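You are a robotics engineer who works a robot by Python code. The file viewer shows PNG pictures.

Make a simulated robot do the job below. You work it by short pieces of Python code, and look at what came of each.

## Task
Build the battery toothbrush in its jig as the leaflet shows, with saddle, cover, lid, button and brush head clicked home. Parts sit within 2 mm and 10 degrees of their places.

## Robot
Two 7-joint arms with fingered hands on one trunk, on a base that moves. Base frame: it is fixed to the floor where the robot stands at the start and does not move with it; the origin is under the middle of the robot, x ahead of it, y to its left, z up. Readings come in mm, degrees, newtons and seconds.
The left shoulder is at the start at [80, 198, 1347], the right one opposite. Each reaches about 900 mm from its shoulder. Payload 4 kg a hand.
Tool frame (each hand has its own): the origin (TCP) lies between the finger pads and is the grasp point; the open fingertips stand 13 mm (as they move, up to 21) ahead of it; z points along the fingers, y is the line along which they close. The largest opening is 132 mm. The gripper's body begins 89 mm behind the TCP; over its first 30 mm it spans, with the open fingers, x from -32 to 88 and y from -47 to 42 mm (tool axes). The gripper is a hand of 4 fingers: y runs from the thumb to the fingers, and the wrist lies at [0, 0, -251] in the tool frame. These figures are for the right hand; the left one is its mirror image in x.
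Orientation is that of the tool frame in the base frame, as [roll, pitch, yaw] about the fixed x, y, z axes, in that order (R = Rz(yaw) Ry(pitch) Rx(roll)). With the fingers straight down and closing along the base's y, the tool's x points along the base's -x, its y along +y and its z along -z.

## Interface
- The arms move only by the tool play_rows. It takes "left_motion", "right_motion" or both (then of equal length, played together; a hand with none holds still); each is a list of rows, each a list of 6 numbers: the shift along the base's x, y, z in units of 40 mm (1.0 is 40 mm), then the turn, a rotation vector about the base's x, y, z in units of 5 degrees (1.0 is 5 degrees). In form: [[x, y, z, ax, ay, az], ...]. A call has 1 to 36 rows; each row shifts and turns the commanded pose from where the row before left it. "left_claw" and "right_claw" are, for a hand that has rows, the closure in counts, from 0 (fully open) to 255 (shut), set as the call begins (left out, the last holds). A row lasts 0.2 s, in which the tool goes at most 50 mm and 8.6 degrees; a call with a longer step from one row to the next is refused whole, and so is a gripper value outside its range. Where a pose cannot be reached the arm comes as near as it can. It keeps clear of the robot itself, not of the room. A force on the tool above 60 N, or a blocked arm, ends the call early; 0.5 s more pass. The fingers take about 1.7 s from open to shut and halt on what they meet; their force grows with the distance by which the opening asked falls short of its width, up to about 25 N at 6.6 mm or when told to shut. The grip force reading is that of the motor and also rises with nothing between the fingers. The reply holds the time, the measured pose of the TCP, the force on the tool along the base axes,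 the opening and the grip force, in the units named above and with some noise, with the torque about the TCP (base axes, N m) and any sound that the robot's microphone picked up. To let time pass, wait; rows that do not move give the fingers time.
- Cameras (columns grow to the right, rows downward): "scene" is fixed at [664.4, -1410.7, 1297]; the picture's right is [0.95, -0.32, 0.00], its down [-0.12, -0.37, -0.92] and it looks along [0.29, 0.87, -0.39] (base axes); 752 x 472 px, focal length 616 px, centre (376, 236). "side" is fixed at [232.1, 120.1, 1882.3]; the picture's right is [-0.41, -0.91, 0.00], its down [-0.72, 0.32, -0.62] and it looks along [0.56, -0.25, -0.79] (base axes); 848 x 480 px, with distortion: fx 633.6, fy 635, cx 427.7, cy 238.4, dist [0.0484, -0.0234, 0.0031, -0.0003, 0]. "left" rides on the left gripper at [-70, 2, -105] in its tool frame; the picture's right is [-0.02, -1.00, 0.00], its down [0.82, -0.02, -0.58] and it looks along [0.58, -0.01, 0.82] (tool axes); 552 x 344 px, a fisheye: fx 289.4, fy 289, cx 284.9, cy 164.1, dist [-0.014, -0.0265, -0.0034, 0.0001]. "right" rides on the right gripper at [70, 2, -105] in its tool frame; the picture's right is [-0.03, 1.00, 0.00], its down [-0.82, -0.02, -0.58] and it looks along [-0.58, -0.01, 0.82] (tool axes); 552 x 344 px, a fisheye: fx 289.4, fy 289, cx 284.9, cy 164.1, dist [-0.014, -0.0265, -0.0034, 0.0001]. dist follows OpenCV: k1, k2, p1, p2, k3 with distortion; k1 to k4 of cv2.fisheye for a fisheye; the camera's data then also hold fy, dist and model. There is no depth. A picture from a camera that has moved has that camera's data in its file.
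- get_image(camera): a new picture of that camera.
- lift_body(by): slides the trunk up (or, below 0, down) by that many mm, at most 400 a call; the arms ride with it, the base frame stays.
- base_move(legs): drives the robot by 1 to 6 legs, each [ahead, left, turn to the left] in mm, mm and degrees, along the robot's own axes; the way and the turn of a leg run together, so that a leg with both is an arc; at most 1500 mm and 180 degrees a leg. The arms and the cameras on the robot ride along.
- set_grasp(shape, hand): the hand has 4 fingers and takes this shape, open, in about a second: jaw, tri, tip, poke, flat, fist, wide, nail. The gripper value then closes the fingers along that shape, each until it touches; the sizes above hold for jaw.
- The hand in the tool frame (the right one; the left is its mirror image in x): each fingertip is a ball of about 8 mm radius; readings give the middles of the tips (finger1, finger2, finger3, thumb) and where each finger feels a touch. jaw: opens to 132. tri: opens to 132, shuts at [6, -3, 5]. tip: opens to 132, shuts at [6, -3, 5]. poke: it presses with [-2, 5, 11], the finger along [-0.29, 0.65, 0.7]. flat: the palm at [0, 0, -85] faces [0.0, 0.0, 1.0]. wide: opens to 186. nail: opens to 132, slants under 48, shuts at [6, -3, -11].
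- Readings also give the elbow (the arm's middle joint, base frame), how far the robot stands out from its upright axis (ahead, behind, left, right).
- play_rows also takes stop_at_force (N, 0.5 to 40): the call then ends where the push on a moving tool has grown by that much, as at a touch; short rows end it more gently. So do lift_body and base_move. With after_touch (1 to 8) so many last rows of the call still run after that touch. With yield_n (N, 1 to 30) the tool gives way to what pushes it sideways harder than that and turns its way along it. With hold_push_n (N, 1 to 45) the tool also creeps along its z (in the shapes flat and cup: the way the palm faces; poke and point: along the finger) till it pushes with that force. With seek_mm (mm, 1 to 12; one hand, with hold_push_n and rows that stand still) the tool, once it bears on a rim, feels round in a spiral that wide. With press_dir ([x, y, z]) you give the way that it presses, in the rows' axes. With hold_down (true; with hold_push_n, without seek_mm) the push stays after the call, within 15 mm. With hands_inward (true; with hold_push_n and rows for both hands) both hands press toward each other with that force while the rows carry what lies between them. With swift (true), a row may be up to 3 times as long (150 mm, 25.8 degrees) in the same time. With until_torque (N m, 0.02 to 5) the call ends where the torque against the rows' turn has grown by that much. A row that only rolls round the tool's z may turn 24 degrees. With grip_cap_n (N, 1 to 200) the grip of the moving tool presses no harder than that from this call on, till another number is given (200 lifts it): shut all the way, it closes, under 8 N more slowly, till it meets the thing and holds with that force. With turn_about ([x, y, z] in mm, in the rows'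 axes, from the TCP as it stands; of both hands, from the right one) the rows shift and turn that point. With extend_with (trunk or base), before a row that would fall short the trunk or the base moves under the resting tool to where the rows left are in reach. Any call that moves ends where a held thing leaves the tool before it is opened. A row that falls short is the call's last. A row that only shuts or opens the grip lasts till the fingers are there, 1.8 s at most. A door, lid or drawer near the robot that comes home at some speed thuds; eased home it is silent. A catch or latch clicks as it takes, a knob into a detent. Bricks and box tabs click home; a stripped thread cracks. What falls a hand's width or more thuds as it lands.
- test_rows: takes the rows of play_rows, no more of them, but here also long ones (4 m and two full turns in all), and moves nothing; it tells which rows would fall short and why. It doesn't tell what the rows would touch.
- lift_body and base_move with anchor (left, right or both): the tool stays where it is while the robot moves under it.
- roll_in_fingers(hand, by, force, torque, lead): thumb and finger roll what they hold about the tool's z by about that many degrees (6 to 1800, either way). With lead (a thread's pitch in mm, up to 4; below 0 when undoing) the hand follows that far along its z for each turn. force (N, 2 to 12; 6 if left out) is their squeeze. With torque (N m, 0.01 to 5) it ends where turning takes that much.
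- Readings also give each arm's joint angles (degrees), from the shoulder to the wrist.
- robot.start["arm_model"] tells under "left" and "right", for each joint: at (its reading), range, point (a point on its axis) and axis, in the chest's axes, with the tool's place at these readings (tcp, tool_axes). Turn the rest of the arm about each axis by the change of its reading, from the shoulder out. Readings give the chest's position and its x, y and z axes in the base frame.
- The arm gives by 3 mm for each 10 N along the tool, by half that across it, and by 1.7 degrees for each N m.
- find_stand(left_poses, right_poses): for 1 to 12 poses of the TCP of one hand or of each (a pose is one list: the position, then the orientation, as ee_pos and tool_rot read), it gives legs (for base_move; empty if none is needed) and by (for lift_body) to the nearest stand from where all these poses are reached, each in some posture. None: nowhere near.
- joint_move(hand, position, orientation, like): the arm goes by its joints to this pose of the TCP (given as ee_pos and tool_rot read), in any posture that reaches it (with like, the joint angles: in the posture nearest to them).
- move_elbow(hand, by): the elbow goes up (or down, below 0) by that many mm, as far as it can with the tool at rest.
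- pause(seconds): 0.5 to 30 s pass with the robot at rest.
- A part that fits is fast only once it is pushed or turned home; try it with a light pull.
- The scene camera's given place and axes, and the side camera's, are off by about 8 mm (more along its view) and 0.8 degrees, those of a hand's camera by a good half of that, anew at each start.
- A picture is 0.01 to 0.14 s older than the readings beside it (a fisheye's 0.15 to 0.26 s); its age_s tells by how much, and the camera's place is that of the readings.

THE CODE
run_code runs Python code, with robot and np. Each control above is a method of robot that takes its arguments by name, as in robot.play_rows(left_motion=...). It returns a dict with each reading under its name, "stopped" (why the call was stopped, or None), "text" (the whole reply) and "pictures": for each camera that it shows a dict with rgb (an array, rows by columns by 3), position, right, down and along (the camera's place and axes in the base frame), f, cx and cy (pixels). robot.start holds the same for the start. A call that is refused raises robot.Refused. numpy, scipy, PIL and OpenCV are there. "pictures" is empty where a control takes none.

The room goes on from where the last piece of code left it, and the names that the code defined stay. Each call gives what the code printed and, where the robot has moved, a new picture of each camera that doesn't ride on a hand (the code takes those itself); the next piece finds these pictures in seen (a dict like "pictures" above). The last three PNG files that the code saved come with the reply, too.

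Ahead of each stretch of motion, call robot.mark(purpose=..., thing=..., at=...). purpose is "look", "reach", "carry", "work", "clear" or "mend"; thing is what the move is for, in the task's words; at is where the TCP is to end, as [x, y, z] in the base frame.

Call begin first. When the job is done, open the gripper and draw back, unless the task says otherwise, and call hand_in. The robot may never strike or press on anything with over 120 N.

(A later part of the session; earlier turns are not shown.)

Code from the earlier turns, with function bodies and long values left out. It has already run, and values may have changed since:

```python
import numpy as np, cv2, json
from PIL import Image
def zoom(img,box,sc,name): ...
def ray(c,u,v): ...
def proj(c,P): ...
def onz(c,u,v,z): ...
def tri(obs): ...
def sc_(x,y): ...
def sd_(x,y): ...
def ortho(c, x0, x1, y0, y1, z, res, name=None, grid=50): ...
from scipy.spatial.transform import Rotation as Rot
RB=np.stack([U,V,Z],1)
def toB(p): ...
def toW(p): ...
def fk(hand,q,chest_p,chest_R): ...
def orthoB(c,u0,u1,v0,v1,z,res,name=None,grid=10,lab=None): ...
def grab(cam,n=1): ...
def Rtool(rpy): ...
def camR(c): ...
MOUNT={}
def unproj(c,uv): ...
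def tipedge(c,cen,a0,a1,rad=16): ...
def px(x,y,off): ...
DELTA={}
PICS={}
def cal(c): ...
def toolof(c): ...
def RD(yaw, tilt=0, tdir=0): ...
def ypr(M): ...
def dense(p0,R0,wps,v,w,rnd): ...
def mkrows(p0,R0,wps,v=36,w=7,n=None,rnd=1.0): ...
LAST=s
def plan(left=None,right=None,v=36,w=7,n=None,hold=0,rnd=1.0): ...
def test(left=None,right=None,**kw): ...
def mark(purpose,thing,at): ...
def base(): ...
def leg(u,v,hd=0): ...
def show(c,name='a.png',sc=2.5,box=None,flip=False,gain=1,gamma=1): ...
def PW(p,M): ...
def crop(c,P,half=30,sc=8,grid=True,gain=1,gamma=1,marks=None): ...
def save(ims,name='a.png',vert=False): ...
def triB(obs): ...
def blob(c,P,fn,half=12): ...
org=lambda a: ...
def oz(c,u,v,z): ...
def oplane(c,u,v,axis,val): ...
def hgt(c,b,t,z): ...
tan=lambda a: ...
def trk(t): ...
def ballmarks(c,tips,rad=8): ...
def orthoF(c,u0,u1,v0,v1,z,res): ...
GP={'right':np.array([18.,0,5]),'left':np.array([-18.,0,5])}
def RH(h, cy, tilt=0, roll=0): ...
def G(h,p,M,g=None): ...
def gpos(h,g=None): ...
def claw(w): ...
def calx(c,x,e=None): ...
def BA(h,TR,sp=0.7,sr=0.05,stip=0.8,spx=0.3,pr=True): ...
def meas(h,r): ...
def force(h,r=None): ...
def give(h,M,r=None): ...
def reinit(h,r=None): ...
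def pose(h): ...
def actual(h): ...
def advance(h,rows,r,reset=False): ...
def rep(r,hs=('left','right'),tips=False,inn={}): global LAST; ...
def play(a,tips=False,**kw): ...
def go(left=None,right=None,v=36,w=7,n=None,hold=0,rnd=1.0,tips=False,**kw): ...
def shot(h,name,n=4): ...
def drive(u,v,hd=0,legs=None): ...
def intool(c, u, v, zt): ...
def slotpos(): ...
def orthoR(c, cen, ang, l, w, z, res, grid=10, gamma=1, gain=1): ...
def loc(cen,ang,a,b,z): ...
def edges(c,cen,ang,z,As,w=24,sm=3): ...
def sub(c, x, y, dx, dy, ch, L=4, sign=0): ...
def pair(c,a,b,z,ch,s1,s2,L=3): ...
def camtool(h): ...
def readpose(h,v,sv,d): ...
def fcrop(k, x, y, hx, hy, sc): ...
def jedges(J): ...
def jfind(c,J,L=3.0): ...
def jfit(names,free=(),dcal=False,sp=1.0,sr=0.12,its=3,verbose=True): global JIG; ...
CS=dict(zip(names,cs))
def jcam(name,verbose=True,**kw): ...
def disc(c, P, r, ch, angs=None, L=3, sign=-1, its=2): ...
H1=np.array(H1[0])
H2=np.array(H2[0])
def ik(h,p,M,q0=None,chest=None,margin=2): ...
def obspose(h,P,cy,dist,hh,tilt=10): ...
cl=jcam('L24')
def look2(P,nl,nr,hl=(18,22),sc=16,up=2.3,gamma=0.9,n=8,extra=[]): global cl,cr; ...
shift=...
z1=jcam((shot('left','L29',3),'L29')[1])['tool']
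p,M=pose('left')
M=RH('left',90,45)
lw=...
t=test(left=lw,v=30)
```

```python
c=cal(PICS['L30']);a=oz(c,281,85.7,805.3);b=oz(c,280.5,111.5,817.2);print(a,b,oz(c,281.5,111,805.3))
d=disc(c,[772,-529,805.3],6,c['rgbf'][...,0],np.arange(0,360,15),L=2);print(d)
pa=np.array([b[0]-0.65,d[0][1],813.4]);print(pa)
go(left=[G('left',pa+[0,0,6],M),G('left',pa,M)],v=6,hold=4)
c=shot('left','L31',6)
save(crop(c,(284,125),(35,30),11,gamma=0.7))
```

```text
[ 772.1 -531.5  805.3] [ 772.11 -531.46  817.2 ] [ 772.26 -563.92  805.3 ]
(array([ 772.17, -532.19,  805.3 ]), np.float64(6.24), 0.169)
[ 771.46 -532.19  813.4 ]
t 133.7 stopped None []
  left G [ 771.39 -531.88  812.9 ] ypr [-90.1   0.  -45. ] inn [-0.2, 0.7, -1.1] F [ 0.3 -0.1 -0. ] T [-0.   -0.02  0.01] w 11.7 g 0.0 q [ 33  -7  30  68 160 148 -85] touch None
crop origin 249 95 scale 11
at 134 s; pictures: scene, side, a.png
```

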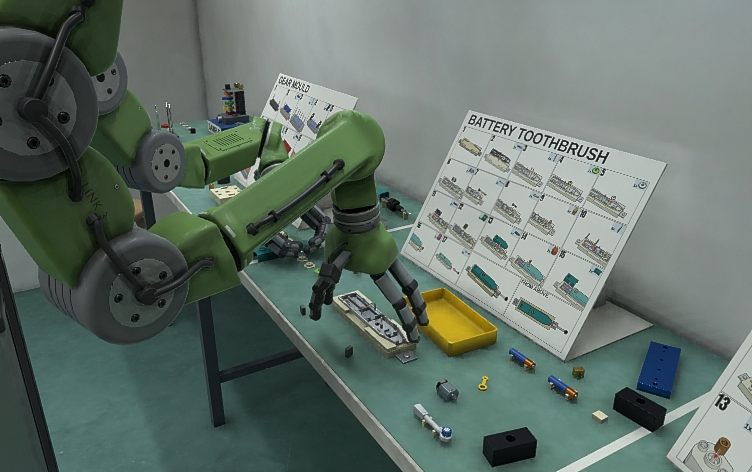

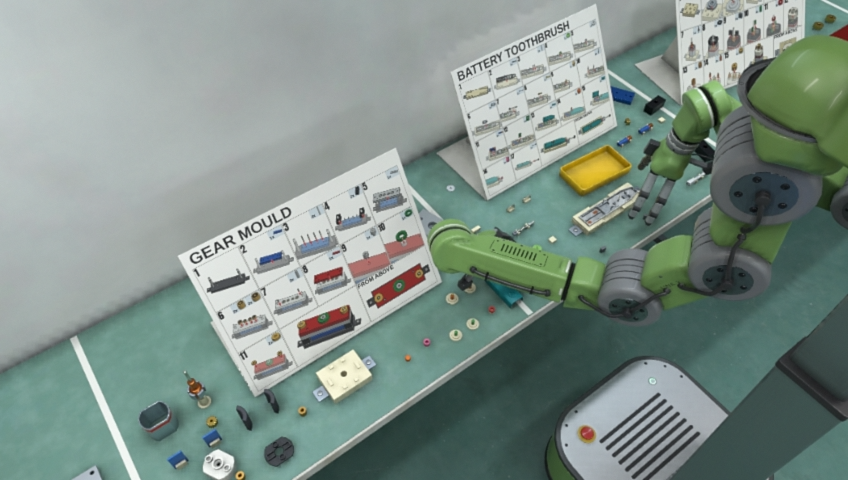

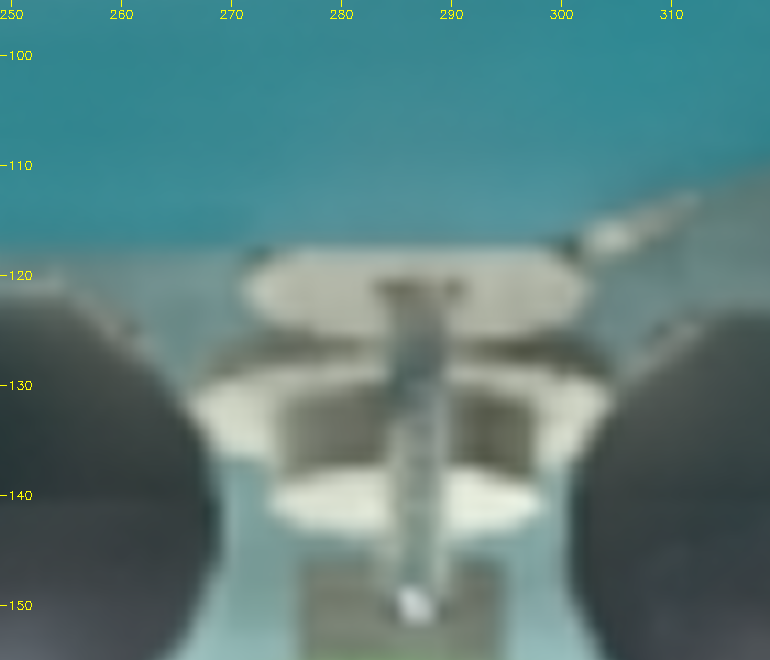

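```python
def width(c,y,x0,x1,ch=None):
    ch=c['rgbf'][...,0] if ch is None else ch
    a=sub(c,x0,y,1,0,ch,3,1)[0];b=sub(c,x1,y,1,0,ch,3,-1)[0];return a,b
for k,y,x0,x1 in [('L19',119.8,267.5,298),('L31',121.5,271,302),('L31',141,273.5,298),('L30',85.8,267,296),('L30',111,269,293),('L22',80.5,273,303),('L18',83.5,271,300.5)]:
    c=cal(PICS[k]);a,b=width(c,y,x0,x1);o,d1=ray(c,a,y);_,d2=ray(c,b,y);ang=np.arccos(d1@d2);dm=(d1+d2)/np.linalg.norm(d1+d2)
    P=toB(o+dm*6.1/np.sin(ang/2));p,M_=c['tool'];print(k,round(b-a,2),P,'rel G',P-(p+M_@GP['left']))
```

```text
L19 29.6 [ 773.07 -563.84  805.16] rel G [-0.34 -1.58 -8.38]
L31 29.9 [ 772.71 -532.48  805.55] rel G [ 1.32 -0.61 -7.35]
L31 26.85 [ 773.1  -547.45  810.03] rel G [  1.71 -15.57  -2.86]
L30 29.55 [ 772.32 -527.57  807.13] rel G [ -1.17   2.53 -21.97]
L30 23.0 [ 772.03 -563.08  805.59] rel G [ -1.46 -32.97 -23.51]
L22 32.2 [ 774.09 -549.77  811.64] rel G [  1.88  12.38 -19.73]
L18 29.3 [ 773.43 -559.55  806.75] rel G [  0.6    2.03 -23.34]
at 134 s; pictures: none, as the robot has not moved
```

```python
p,M=pose('left')
go(left=[(p+[0.3,0.7,0.7],M)],n=1)
go(left=[(None,None)],left_claw=255,grip_cap_n=12,hold=3)
mark('carry','second pin',G('left',[H1[0],H1[1],835],M)[0])
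p,M=pose('left')
go(left=[(p+[0,0,18],M)],v=4,hold=1)
c=shot('left','L32',4);im=crop(c,(284,115),(20,25),12,gamma=0.8)
if LAST.get('left_touch') and LAST['left_touch'][0] is not None and LAST['left_touch'][3] is not None:
    M=RH('left',32,45)
    lw=[G('left',[771,-570,854],RH('left',82,45)),G('left',[764,-790,858],RH('left',34,45)),G('left',[H1[0]-1.6,H1[1]-0.9,848],M),G('left',[H1[0]-1.6,H1[1]-0.9,837],M)]
    t=test(left=lw,v=28)
    if 'every row' in t['text']:
        go(left=lw,v=28,hold=6)
        look2(H1,'L33','R26',up=4.5,hl=(18,24))
Image.fromarray(im).save('b.png')
```

```text
t 134.2 stopped None []
  left G [ 772.16 -531.07  813.83] ypr [-90.2   0.  -45. ] inn [1.4, 0.3, 0.7] F [0.5 0.5 0.8] T [-0.01  0.    0.01] w 11.7 g 0.0 q [ 33  -7  30  68 160 148 -85] touch None
t 135.7 stopped None []
  left G [ 772.16 -531.07  813.83] ypr [-90.2   0.  -45. ] inn [0.6, 0.2, 0.2] F [-0.6  0.   0.1] T [ 0.01 -0.   -0.01] w 0.2 g 11.9 q [ 33  -7  30  68 160 148 -85] touch [[-17.8, -0.2, -3.1], None, None, [-17.5, -2.4, -3.1]]
t 137.4 stopped None []
  left G [ 772.12 -531.22  831.83] ypr [-90.2   0.  -45. ] inn [-0.2, -0.6, 0.0] F [1.1 0.7 0.5] T [-0.04 -0.02  0.02] w 0.2 g 11.4 q [ 33  -9  33  69 156 154 -88] touch [[-18.2, 0.0, -3.6], None, None, [-17.8, -3.4, -3.9]]
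crop origin 264 90 scale 12
every row is in reach
left fingertips at the last pose, as now bent (base frame): [[918.0, -640.0, 841.0], [901.0, -658.0, 867.0], [909.0, -666.0, 867.0], [928.0, -648.0, 841.0]]
t 141.3 stopped None []
  left G [ 761.96 -825.57  836.8 ] ypr [-148.2  -36.6  -22. ] inn [-1.6, 0.4, -0.3] F [ 0.1 -0.1  0. ] T [-0.   -0.01  0.01] w 0.2 g 11.6 q [-20  14  26  49 155 151 -93] touch [[-18.0, 0.2, -3.1], None, None, [-18.2, -2.4, -3.8]]
L33 n 43 rms 0.22 dp [0.75 0.8  0.28] dr [ 0.01  0.01 -0.13]
R26 n 67 rms 0.19 dp [0.65 0.28 0.46] dr [-0.08  0.09  0.01]
crop origin 269 81 scale 16
crop origin 282 159 scale 16
at 141 s; pictures: scene, side, a.png, b.png
```

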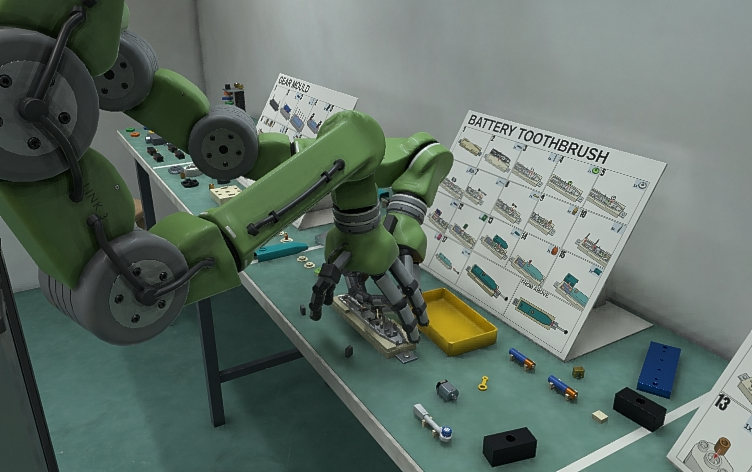

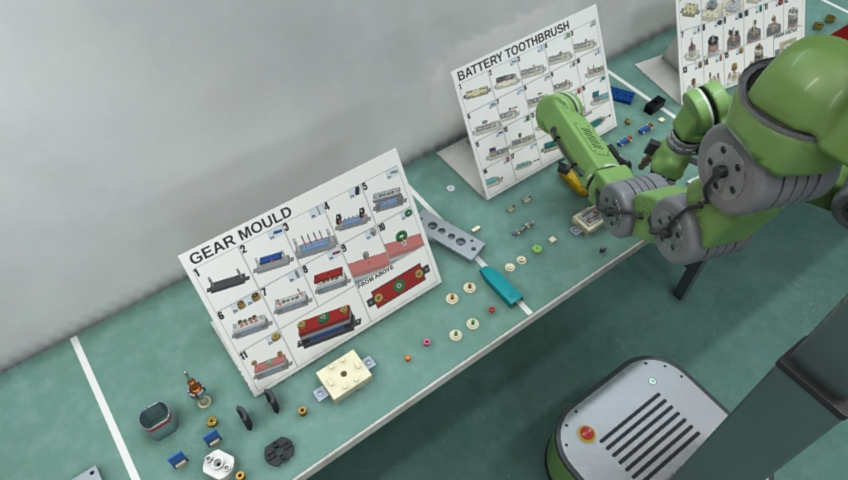

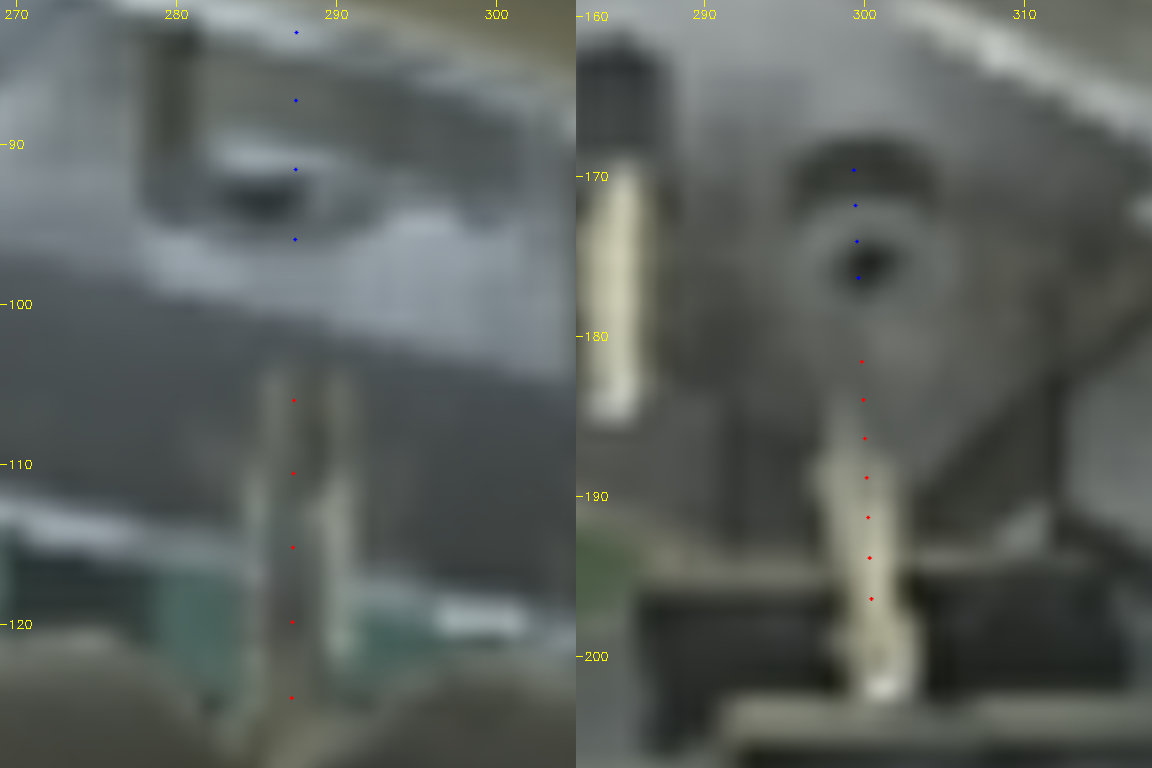

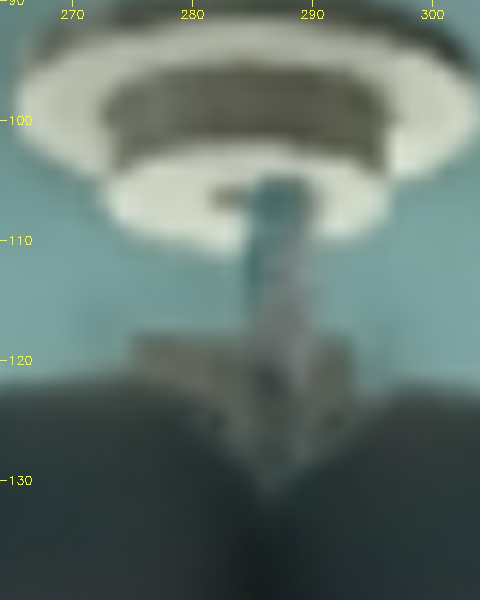

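```python
shot('right','R26',16);cr=jcam('R26')
def enh(c,P,half,sc,ch=None):
    c=dict(c);q=proj(c,toW(P))[0] if len(P)==3 else P;hx,hy=half;f=c['rgbf'] if ch is None else np.dstack([ch]*3)
    w=f[int(q[1])-hy:int(q[1])+hy,int(q[0])-hx:int(q[0])+hx];lo,hi=np.percentile(w,[3,90]);c['rgbf']=np.clip((f-lo)/(hi-lo),0,1).astype(np.float32)*255
    return crop(c,P,half,sc)
save([enh(cr,(299,183),(10,14),22),enh(cr,(299,183),(10,14),22,cr['rgbf'][...,0]-cr['rgbf'][...,2])])
hole=triB([(cl,285.4,93.5),(cr,300.2,175.4)]);print(hole)
for y in(182,183,184,185): print(y,triB([(cl,288.1,105),(cr,299,y)]))
print('G',cl['tool'][0]+cl['tool'][1]@GP['left'],'top',oz(cr,301,202,840))
```

```text
R26 n 68 rms 0.19 dp [0.68 0.27 0.41] dr [-0.07  0.08  0.01]
crop origin 289 169 scale 22
crop origin 289 169 scale 22
(array([ 764.56, -824.3 ,  818.26]), [0.21, 0.21])
182 (array([ 765.47, -824.93,  823.58]), [0.1, 0.1])
183 (array([ 766.02, -824.56,  823.84]), [0.08, 0.08])
184 (array([ 766.57, -824.19,  824.11]), [0.07, 0.07])
185 (array([ 767.12, -823.81,  824.37]), [0.06, 0.06])
G [ 762.57 -824.56  837.09] top [ 764.65 -824.73  840.  ]
at 141 s; pictures: a.png
```

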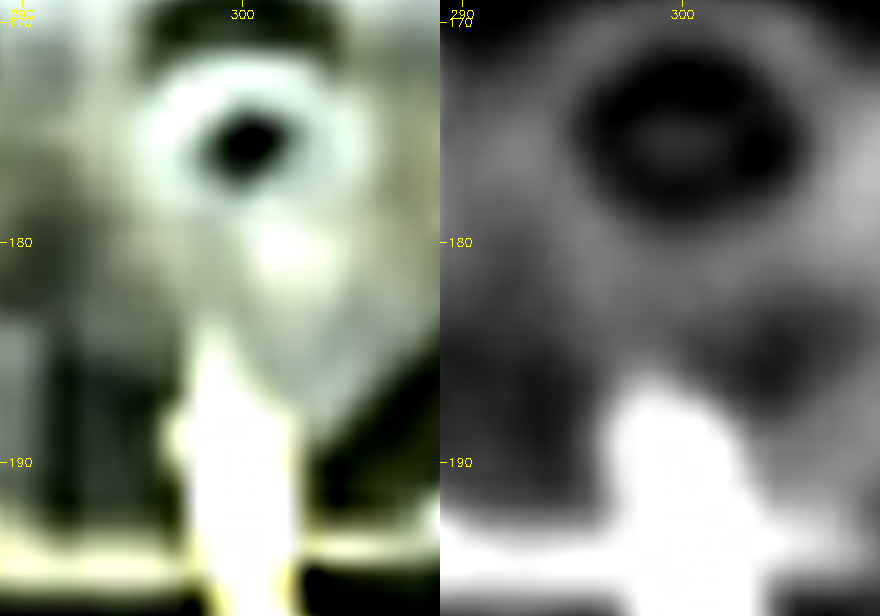

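```python
H1=np.array([764.6,-824.35,818.4])
mark('work','second pin',G('left',[762.3,-824.5,828.6],M)[0])
p,M=pose('left')
go(left=[(p+[-0.3,1.0,-4.0],M)],n=3,hold=6)
look2(H1,'L34','R27',up=1,hl=(16,20),sc=18)
```

```text
t 143.2 stopped None []
  left G [ 761.76 -825.09  833.19] ypr [-148.2  -36.6  -22. ] inn [0.2, -1.2, 0.9] F [ 0.5 -0.1  1.2] T [ 0.03 -0.02 -0.01] w 0.2 g 12.1 q [-20  14  25  48 156 150 -93] touch [[-18.1, 0.6, -3.4], None, None, [-18.5, -1.8, -4.1]]
L34 n 36 rms 0.22 dp [1.41 0.44 0.54] dr [ 0.04 -0.02 -0.16]
R27 n 56 rms 0.17 dp [0.62 0.16 0.33] dr [-0.04  0.06  0.03]
crop origin 270 91 scale 18
crop origin 285 163 scale 18
at 143 s; pictures: scene, side, a.png
```

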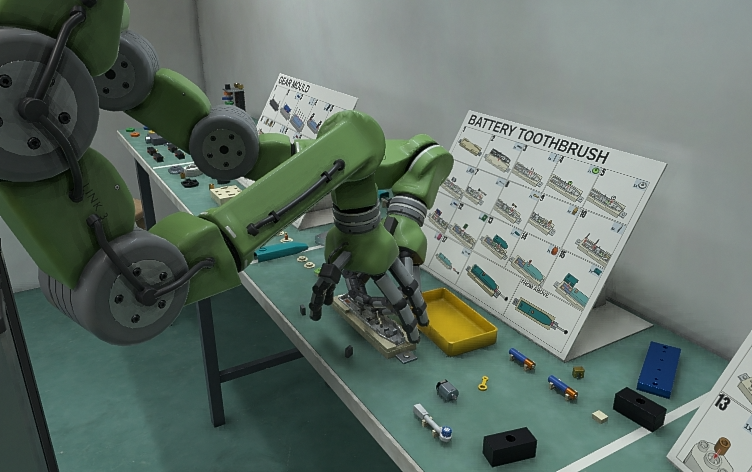

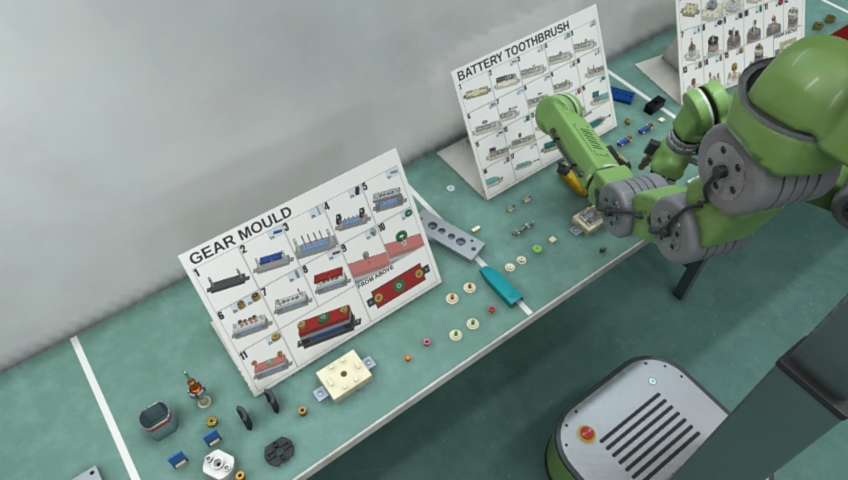

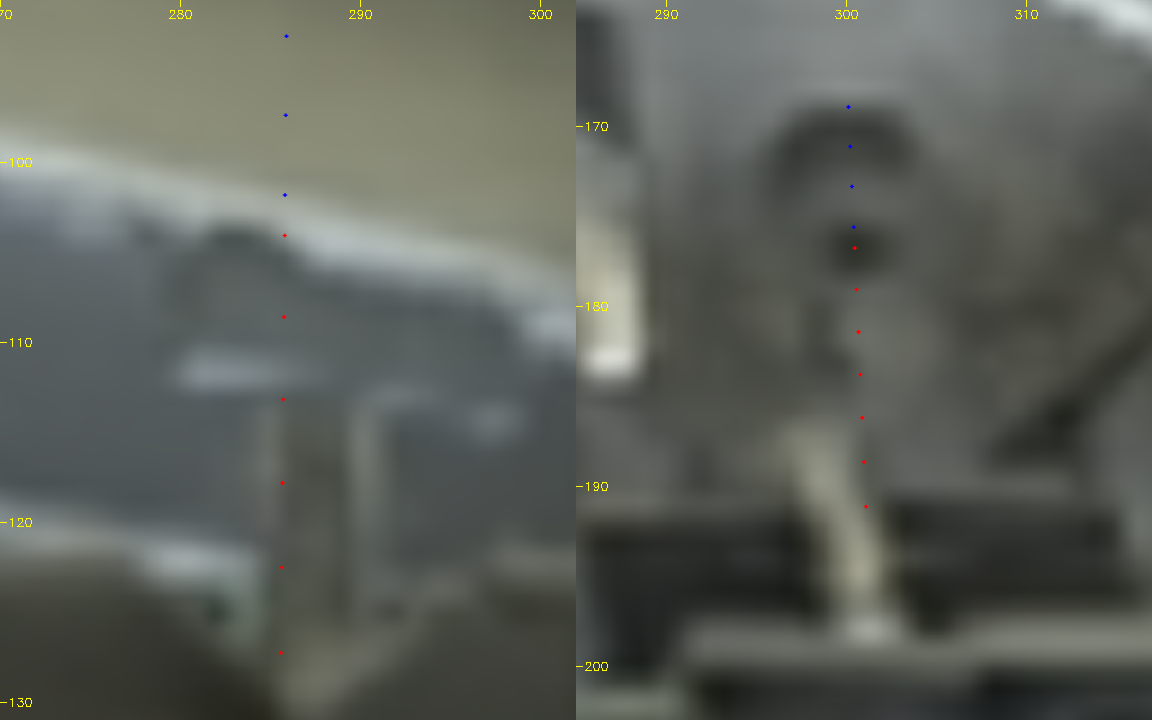

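```python
mark('mend','second pin',G('left',[762.3,-824,838],M)[0])
p,M=pose('left');g=gpos('left');ctr=g+[2.0,-0.3,0]
Rz=Rot.from_euler('z',-10,degrees=True).as_matrix()
p2=ctr+Rz@(p-ctr)+[-0.4,0.7,0]
go(left=[(p+[0,0,6],M),(p2+[0,0,6],Rz@M),(p2+[0,0,2.2],Rz@M)],v=5,w=4,hold=6)
look2(H1,'L35','R28',up=3,hl=(18,22),sc=17)
print('posts',triB([(CS['R18'],450-366/4,190-355/4),(cr,*proj(cr,toW([777,-801,834.5]))[0])]))
```

```text
t 145.9 stopped None []
  left G [ 761.71 -824.22  835.26] ypr [-158.1  -40.8  -15.4] inn [0.9, -0.6, -0.3] F [ 0.2 -0.   0. ] T [-0.02  0.01  0.  ] w 0.2 g 12.4 q [ -22   19   27   38  148  154 -106] touch [[-18.3, -0.1, -2.8], None, None, [-18.0, -1.5, -4.8]]
L35 n 44 rms 0.58 dp [-0.53  0.06  2.91] dr [ 0.16 -1.98 -0.2 ]
R28 n 65 rms 0.22 dp [0.76 0.06 0.27] dr [-0.03  0.07  0.07]
crop origin 269 87 scale 17
crop origin 283 161 scale 17
posts (array([ 781.27, -796.58,  830.06]), [0.51, 0.51])
at 146 s; pictures: scene, side, a.png
```

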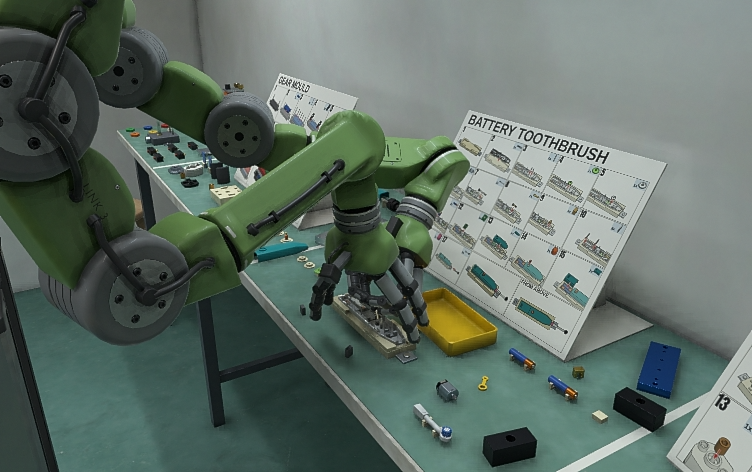

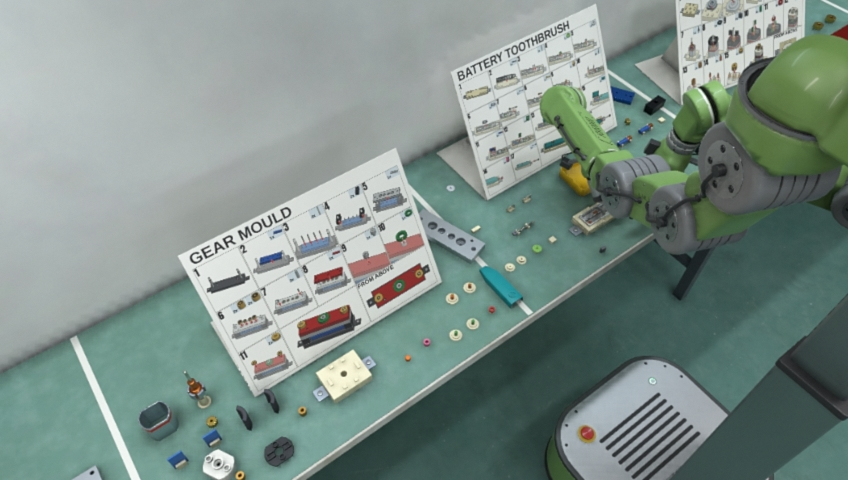

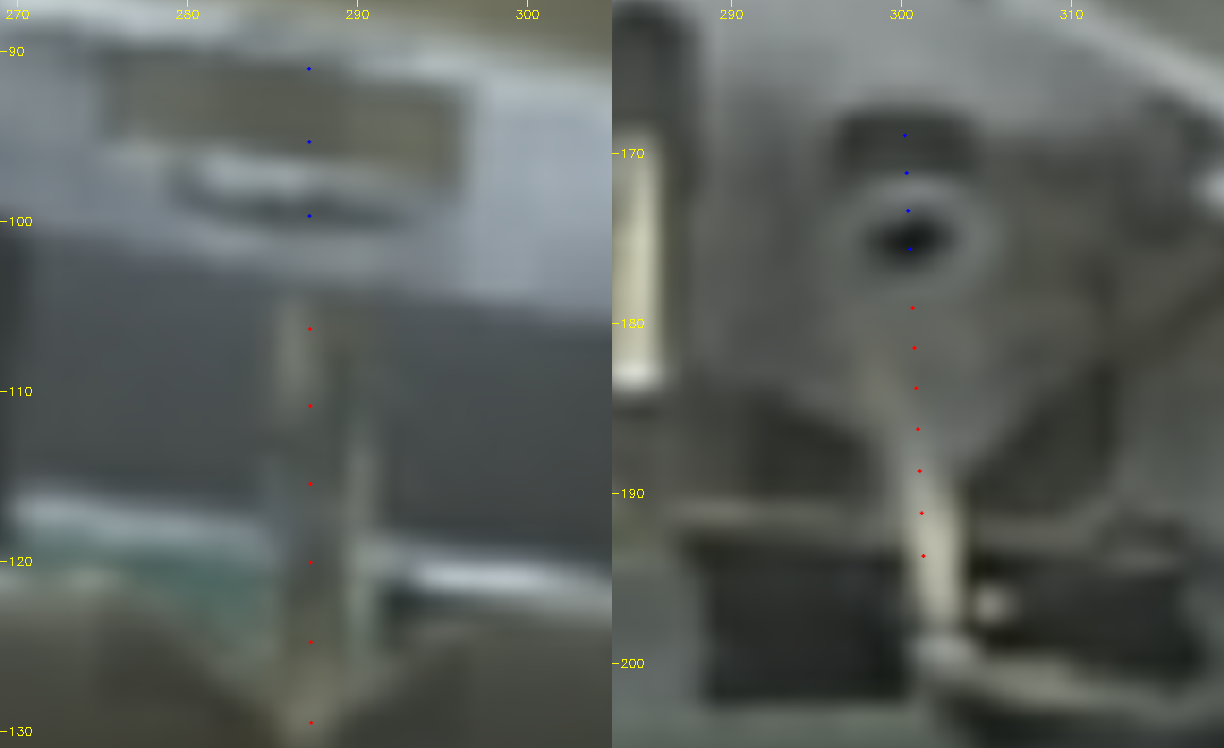

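```python
def jac(c,P):
    P=np.array(P,float);return np.stack([(proj(c,toW(P+e*0.5))[0]-proj(c,toW(P-e*0.5))[0]) for e in np.eye(3)],1)
def reld(P,obs,w=None):
    # obs: (camera, pixel of target, pixel of part); returns part - target
    P=np.array(P,float);d=np.zeros(3)
    for i in range(4):
        A=np.vstack([jac(c,P+d) for c,a,b in obs]);r=np.concatenate([(np.array(b)-np.array(a))-(proj(c,toW(P+d))[0]-proj(c,toW(P))[0]) for c,a,b in obs])
        W=np.ones(len(r)) if w is None else np.array(w,float);d=d+np.linalg.lstsq(A*W[:,None],r*W,rcond=None)[0]
    return d,r
cl=cal(PICS['L35'])
print(reld(H1,[(cl,(286,99.1),(287.8,105.3)),(cr,(300.6,175.1),(300.3,178.3))],[1,1,0.3,1]))
print('top',oz(cr,302.5,199.3,838)-oz(cr,300.6,175.1,818.4))
```

```text
(array([ 0.39, -0.63,  2.79]), array([ 0.04, -0.01,  0.71,  0.01]))
top [-0.11  0.55 19.6 ]
at 146 s; pictures: none, as the robot has not moved
```

```python
_jfit=jfit
def jcam(name,verbose=True,**kw):
    _,_,cs,x=jfit([name],verbose=verbose,**kw)
    if np.abs(x[3:6]).max()>0.35 or np.abs(x[:3]).max()>2.5:
        _,_,cs,x=jfit([name],verbose=verbose,sr=0.002)
    CS[name]=cs[0];c=cs[0]
    p0,R0=MOUNT[c['cam']];Rc=camR(c)@Rot.from_rotvec(np.radians(DELTA[c['cam']][3:])).as_matrix().T;Mt=Rc@R0.T
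    c['tool']=(toB(c['position']-Rc@DELTA[c['cam']][:3]-Mt@p0),RB.T@Mt)
    return c
mark('work','second pin',G('left',[762.3,-824,829],M)[0])
p,M=pose('left')
go(left=[(p+[-0.4,0.6,-1.5],M),(p+[-0.4,0.6,-4.8],M)],v=1.0,stop_at_force=1.5,hold=3,rnd=0)
look2(H1,'L36','R29',up=1,hl=(18,22),sc=17,n=6)
```

```text
t 147.8 stopped stopped in row 7 (left hand): the force on the tool changed by as much as was asked; the commanded pose now lies on the row's line, as far along as the tool got ["stopped in row 7 (left hand): the force on the tool changed by as much as was asked; the commanded pose now lies on the row's line, as far along as the tool got"]
  left G [ 762.77 -824.45  831.83] ypr [-157.9  -40.9  -15.5] inn ([1.5, -0.9, 1.4], 'reset') F [ 0.8 -0.3 -0.1] T [-0.   -0.02 -0.01] w 0.2 g 11.6 q [ -22   19   25   38  148  153 -105] touch [[-17.7, 0.2, -2.9], None, None, [-17.9, -2.7, -3.7]]
L36 n 42 rms 0.36 dp [ 0.58  0.83 -1.87] dr [-0.01  1.14 -0.11]
L36 n 39 rms 0.3 dp [ 0.19  1.11 -0.11] dr [ 0.  0. -0.]
R29 n 62 rms 0.22 dp [ 0.81  0.02 -0.  ] dr [-0.01  0.03  0.06]
crop origin 270 94 scale 17
crop origin 283 161 scale 17
at 148 s; pictures: scene, side, a.png
```

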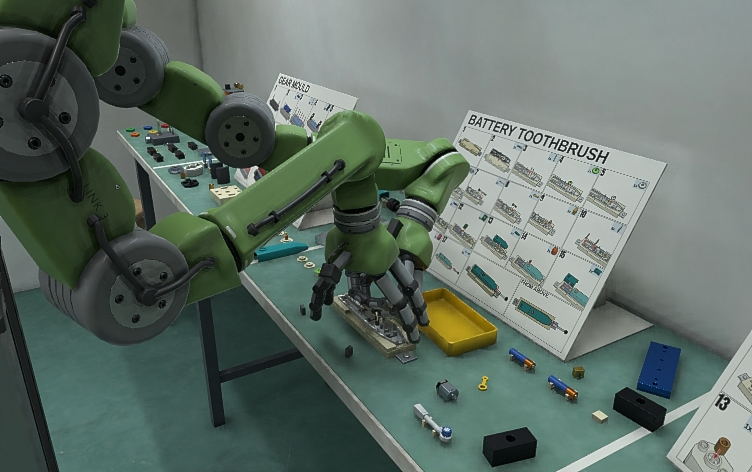

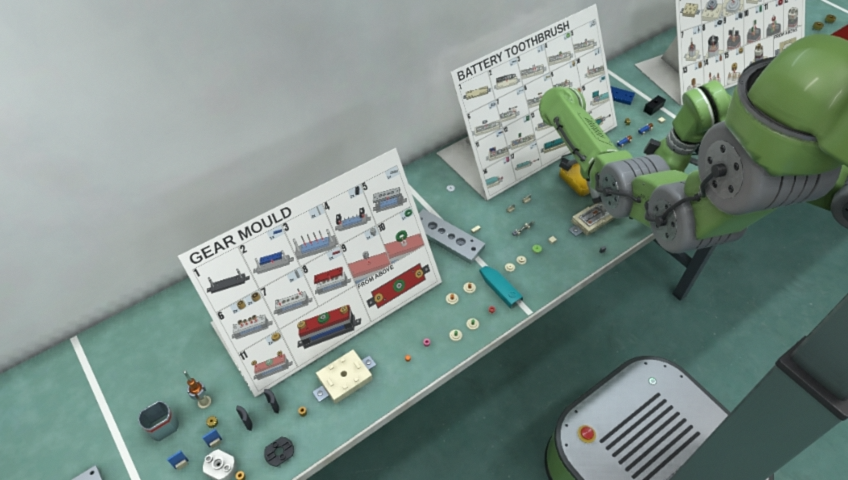

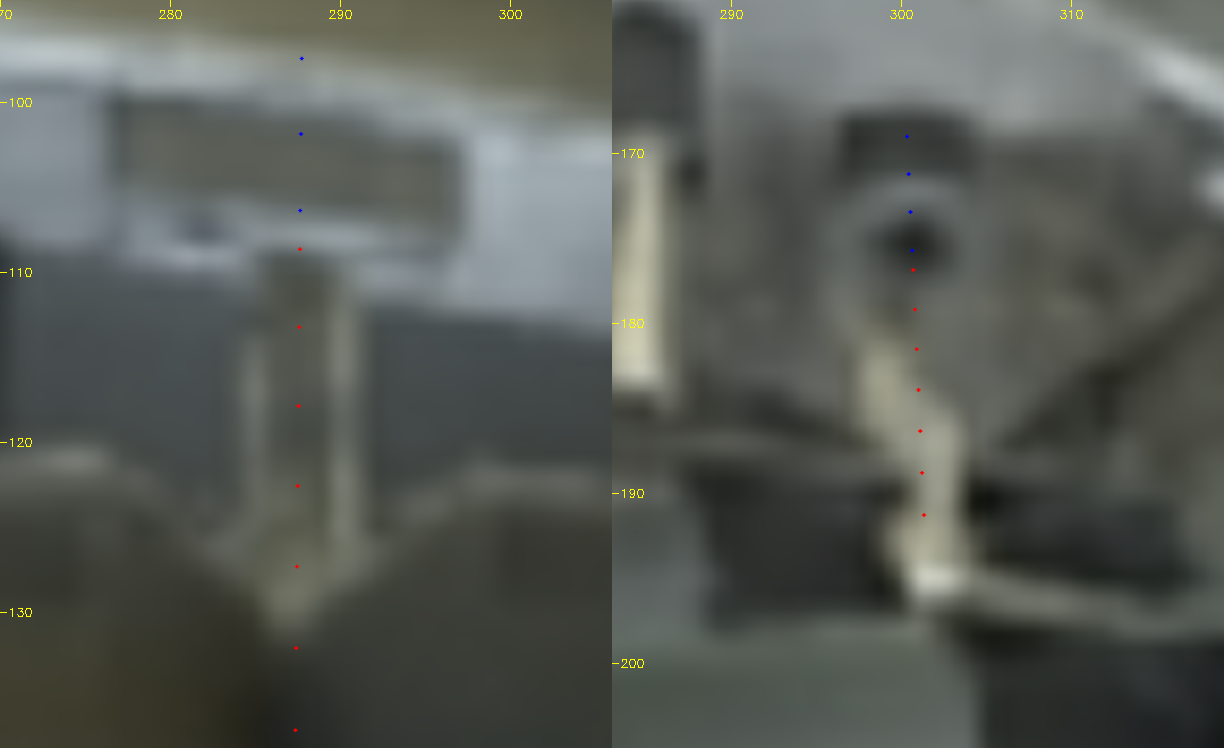

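```python
p,M=pose('left')
go(left=[(p+[-0.3,0.75,0.2],M),(p+[-0.3,0.75,-2.2],M)],v=0.7,stop_at_force=2,hold=2,rnd=0)
look2(H1,'L37','R30',up=1,hl=(18,22),sc=17,n=6)
```

```text
t 149.7 stopped stopped in row 7 (left hand): the force on the tool changed by as much as was asked; the commanded pose now lies on the row's line, as far along as the tool got ["stopped in row 7 (left hand): the force on the tool changed by as much as was asked; the commanded pose now lies on the row's line, as far along as the tool got"]
  left G [ 761.12 -822.44  832.03] ypr [-157.9  -41.   -15.5] inn ([-1.4, 1.3, 2.4], 'reset') F [-0.1 -0.6  0.2] T [ 0.03 -0.06  0.03] w 0.2 g 11.8 q [ -22   19   26   38  148  154 -106] touch [[-18.2, 0.6, -3.1], None, None, [-17.3, -2.3, -3.2]]
L37 n 38 rms 0.51 dp [ 0.56  1.   -0.57] dr [-0.   -0.04 -0.03]
R30 n 62 rms 0.2 dp [ 0.91  0.06 -0.07] dr [-0.    0.04  0.05]
crop origin 275 94 scale 17
crop origin 283 161 scale 17
at 150 s; pictures: scene, side, a.png
```

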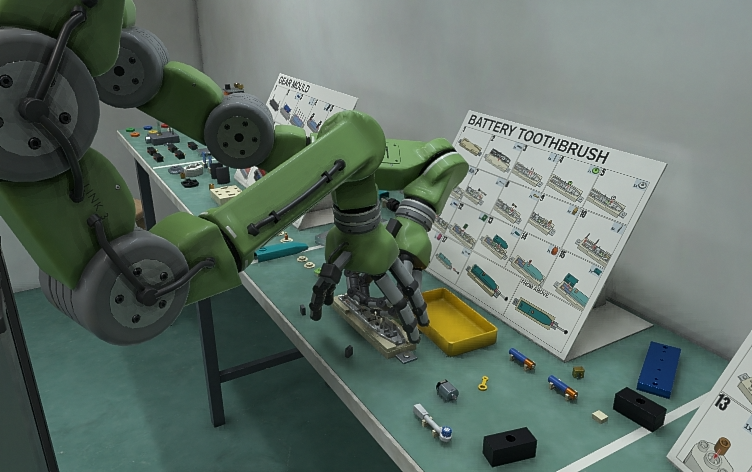

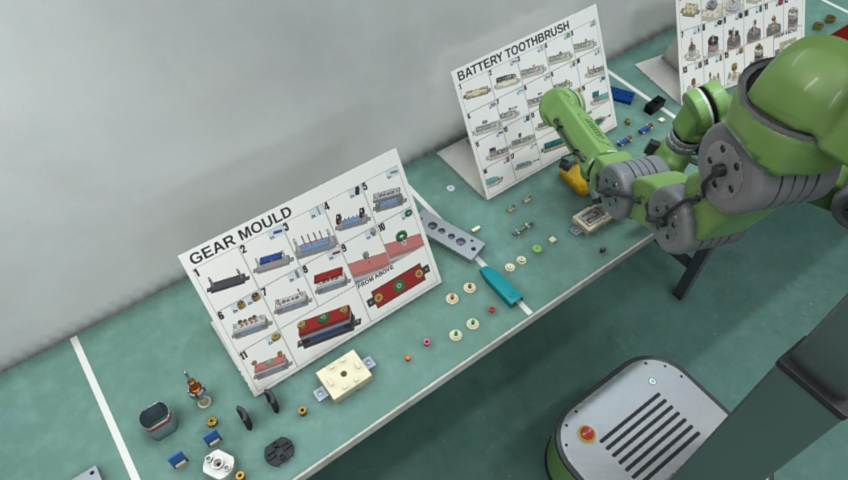

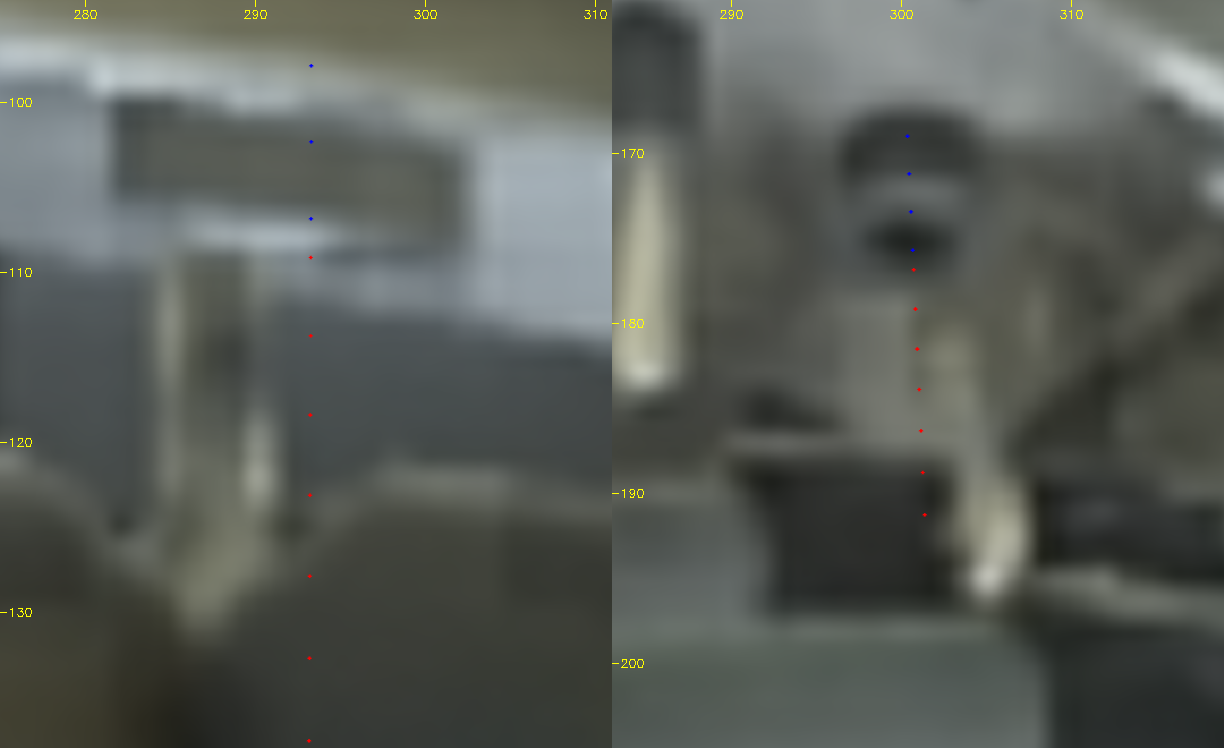

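```python
shot('right','R30',16);cr=jcam('R30',False)
def dif(a,b,P,half,sc):
    A=PICS[a]['rgbf'];B=PICS[b]['rgbf'];sh=shift(A[150:172,270:310,1],B[150:172,270:310,1]);B=cv2.warpAffine(B,np.float32([[1,0,-sh[0]],[0,1,-sh[1]]]),(552,344),flags=cv2.INTER_CUBIC)
    d=np.log(A+5)-np.log(B+5);d=d-cv2.GaussianBlur(d,(0,0),5);c=dict(PICS[a]);c['rgbf']=(128+d*500).astype(np.float32);print(sh);return crop(c,P,half,sc)
save([enh(cr,(302,183),(10,17),16),dif('R30','R28',(302,183),(10,17),16),dif('R30','R29',(302,183),(10,17),16),dif('R28','R26',(302,183),(10,17),16)])
```

```text
crop origin 292 166 scale 16
code83:5: RuntimeWarning: invalid value encountered in log
  d=np.log(A+5)-np.log(B+5);d=d-cv2.GaussianBlur(d,(0,0),5);c=dict(PICS[a]);c['rgbf']=(128+d*500).astype(np.float32);print(sh);return crop(c,P,half,sc)
[-0.34 -0.23]
crop origin 292 166 scale 16
[-0.1  -0.04]
crop origin 292 166 scale 16
[-0.24  0.58]
crop origin 292 166 scale 16
at 150 s; pictures: a.png
```

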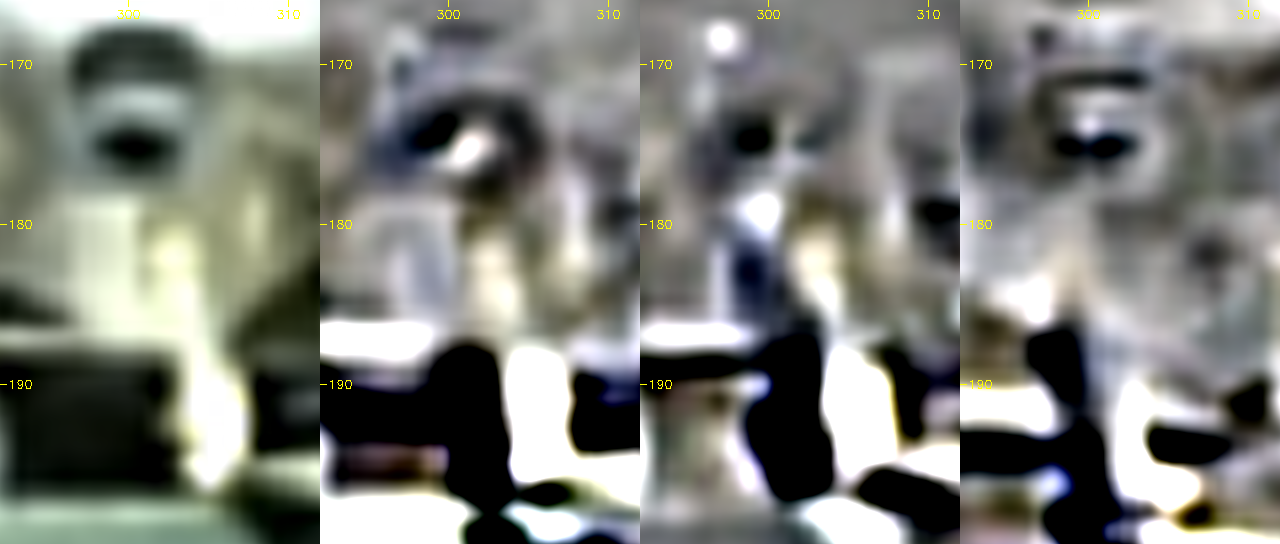

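```python
def peak(c,x,y,r=3):
    g=cv2.GaussianBlur(c['rgbf'].mean(2),(0,0),0.6);w=g[int(y)-r:int(y)+r+1,int(x)-r:int(x)+r+1];big=cv2.resize(w,None,fx=10,fy=10,interpolation=cv2.INTER_CUBIC)
    j,i=np.unravel_index(np.argmax(big),big.shape);return np.array([int(x)-r+(i-4.5)/10,int(y)-r+(j-4.5)/10])
def lshift(a,b,box=(60,100,230,330)):
    y0,y1,x0,x1=box;return shift(PICS[a]['rgbf'][y0:y1,x0:x1,1],PICS[b]['rgbf'][y0:y1,x0:x1,1])
p,M=pose('left')
go(left=[(p+[0.4,-1.0,0.6],M)],n=2,hold=4)
look2(H1,'L38','R31',up=1,hl=(18,22),sc=17,n=8)
print(lshift('L36','L37'),lshift('L36','L38'))
```

```text
t 150.9 stopped None []
  left G [ 761.53 -824.19  832.21] ypr [-157.9  -41.   -15.5] inn [0.0, -1.4, -0.8] F [ 0.2 -0.  -0.2] T [-0.01 -0.02  0.01] w 0.2 g 11.8 q [ -22   19   26   38  148  153 -105] touch [[-18.5, 0.0, -3.4], None, None, [-17.7, -1.4, -4.1]]
L38 n 44 rms 0.34 dp [ 0.74  1.   -0.93] dr [-0.06  0.38 -0.09]
L38 n 42 rms 0.39 dp [ 0.6   1.04 -0.32] dr [-0.  0. -0.]
R31 n 62 rms 0.24 dp [0.77 0.12 0.28] dr [-0.04  0.08  0.05]
crop origin 271 93 scale 17
crop origin 283 161 scale 17
[5.56 0.18] [ 1.7  -1.22]
at 151 s; pictures: scene, side, a.png
```

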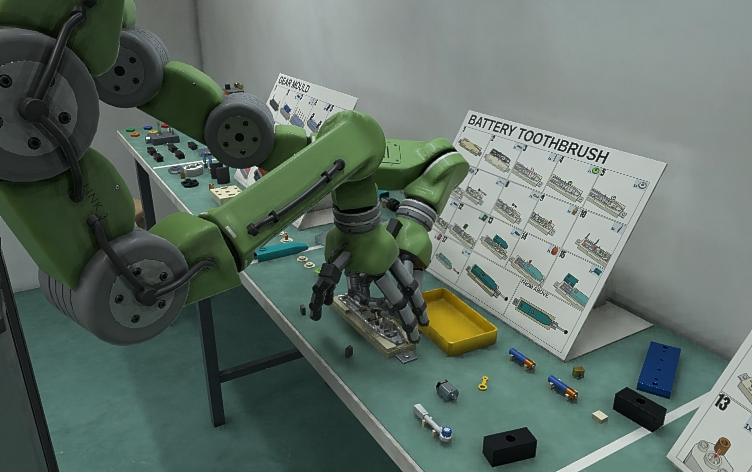

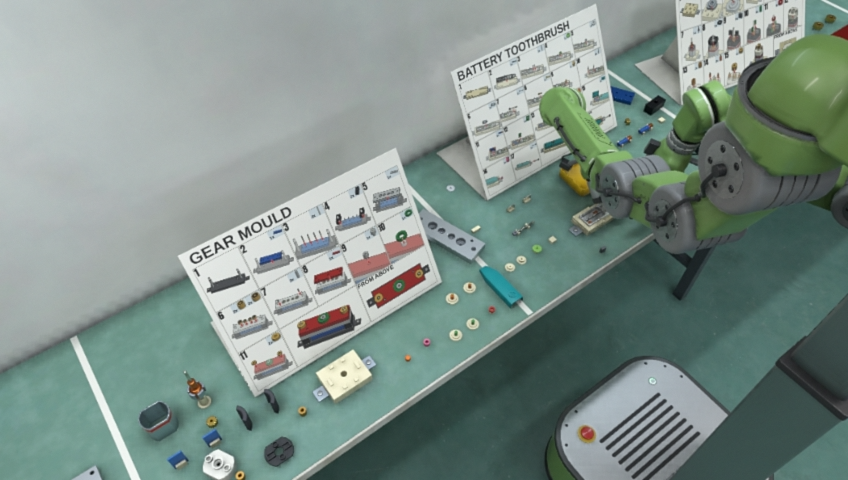

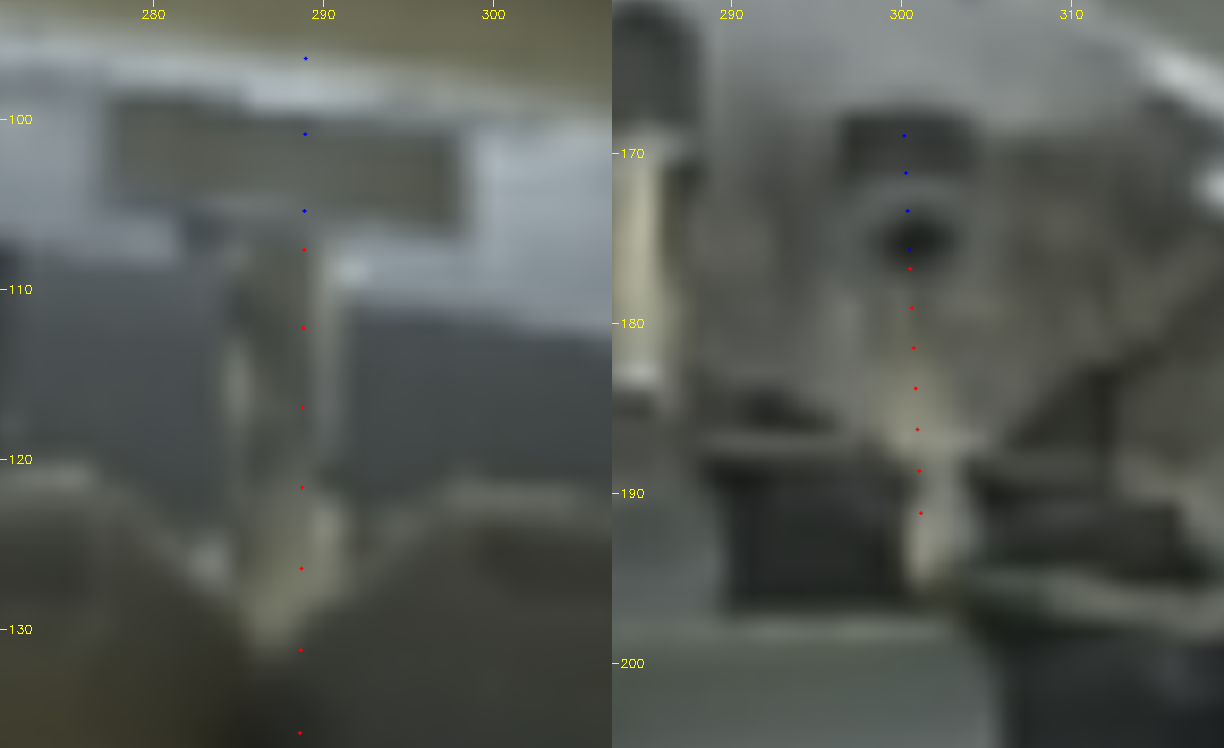

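```python
p,M=pose('left')
go(left=[(p+[0,0,-2.0],M)],n=3,hold=3)
look2(H1,'L39','R32',up=1,hl=(18,22),sc=17,n=8)
print(lshift('L38','L39'))
```

```text
t 152.2 stopped None []
  left G [ 761.6  -824.09  830.99] ypr [-157.9  -41.   -15.5] inn [0.3, 0.1, 0.5] F [-0.9  0.1  3.8] T [ 0.06 -0.05  0.03] w 0.2 g 11.9 q [ -22   20   25   38  149  153 -105] touch [[-18.2, 0.2, -2.3], None, None, [-17.6, -2.0, -3.8]]
L39 n 44 rms 0.46 dp [ 1.45  0.61 -1.35] dr [-0.16  1.01 -0.03]
L39 n 39 rms 0.4 dp [1.13 0.45 0.23] dr [-0.  0. -0.]
R32 n 61 rms 0.19 dp [0.45 0.19 0.17] dr [-0.02  0.04  0.02]
crop origin 269 94 scale 17
crop origin 283 161 scale 17
[-2.19  1.92]
at 152 s; pictures: scene, side, a.png
```

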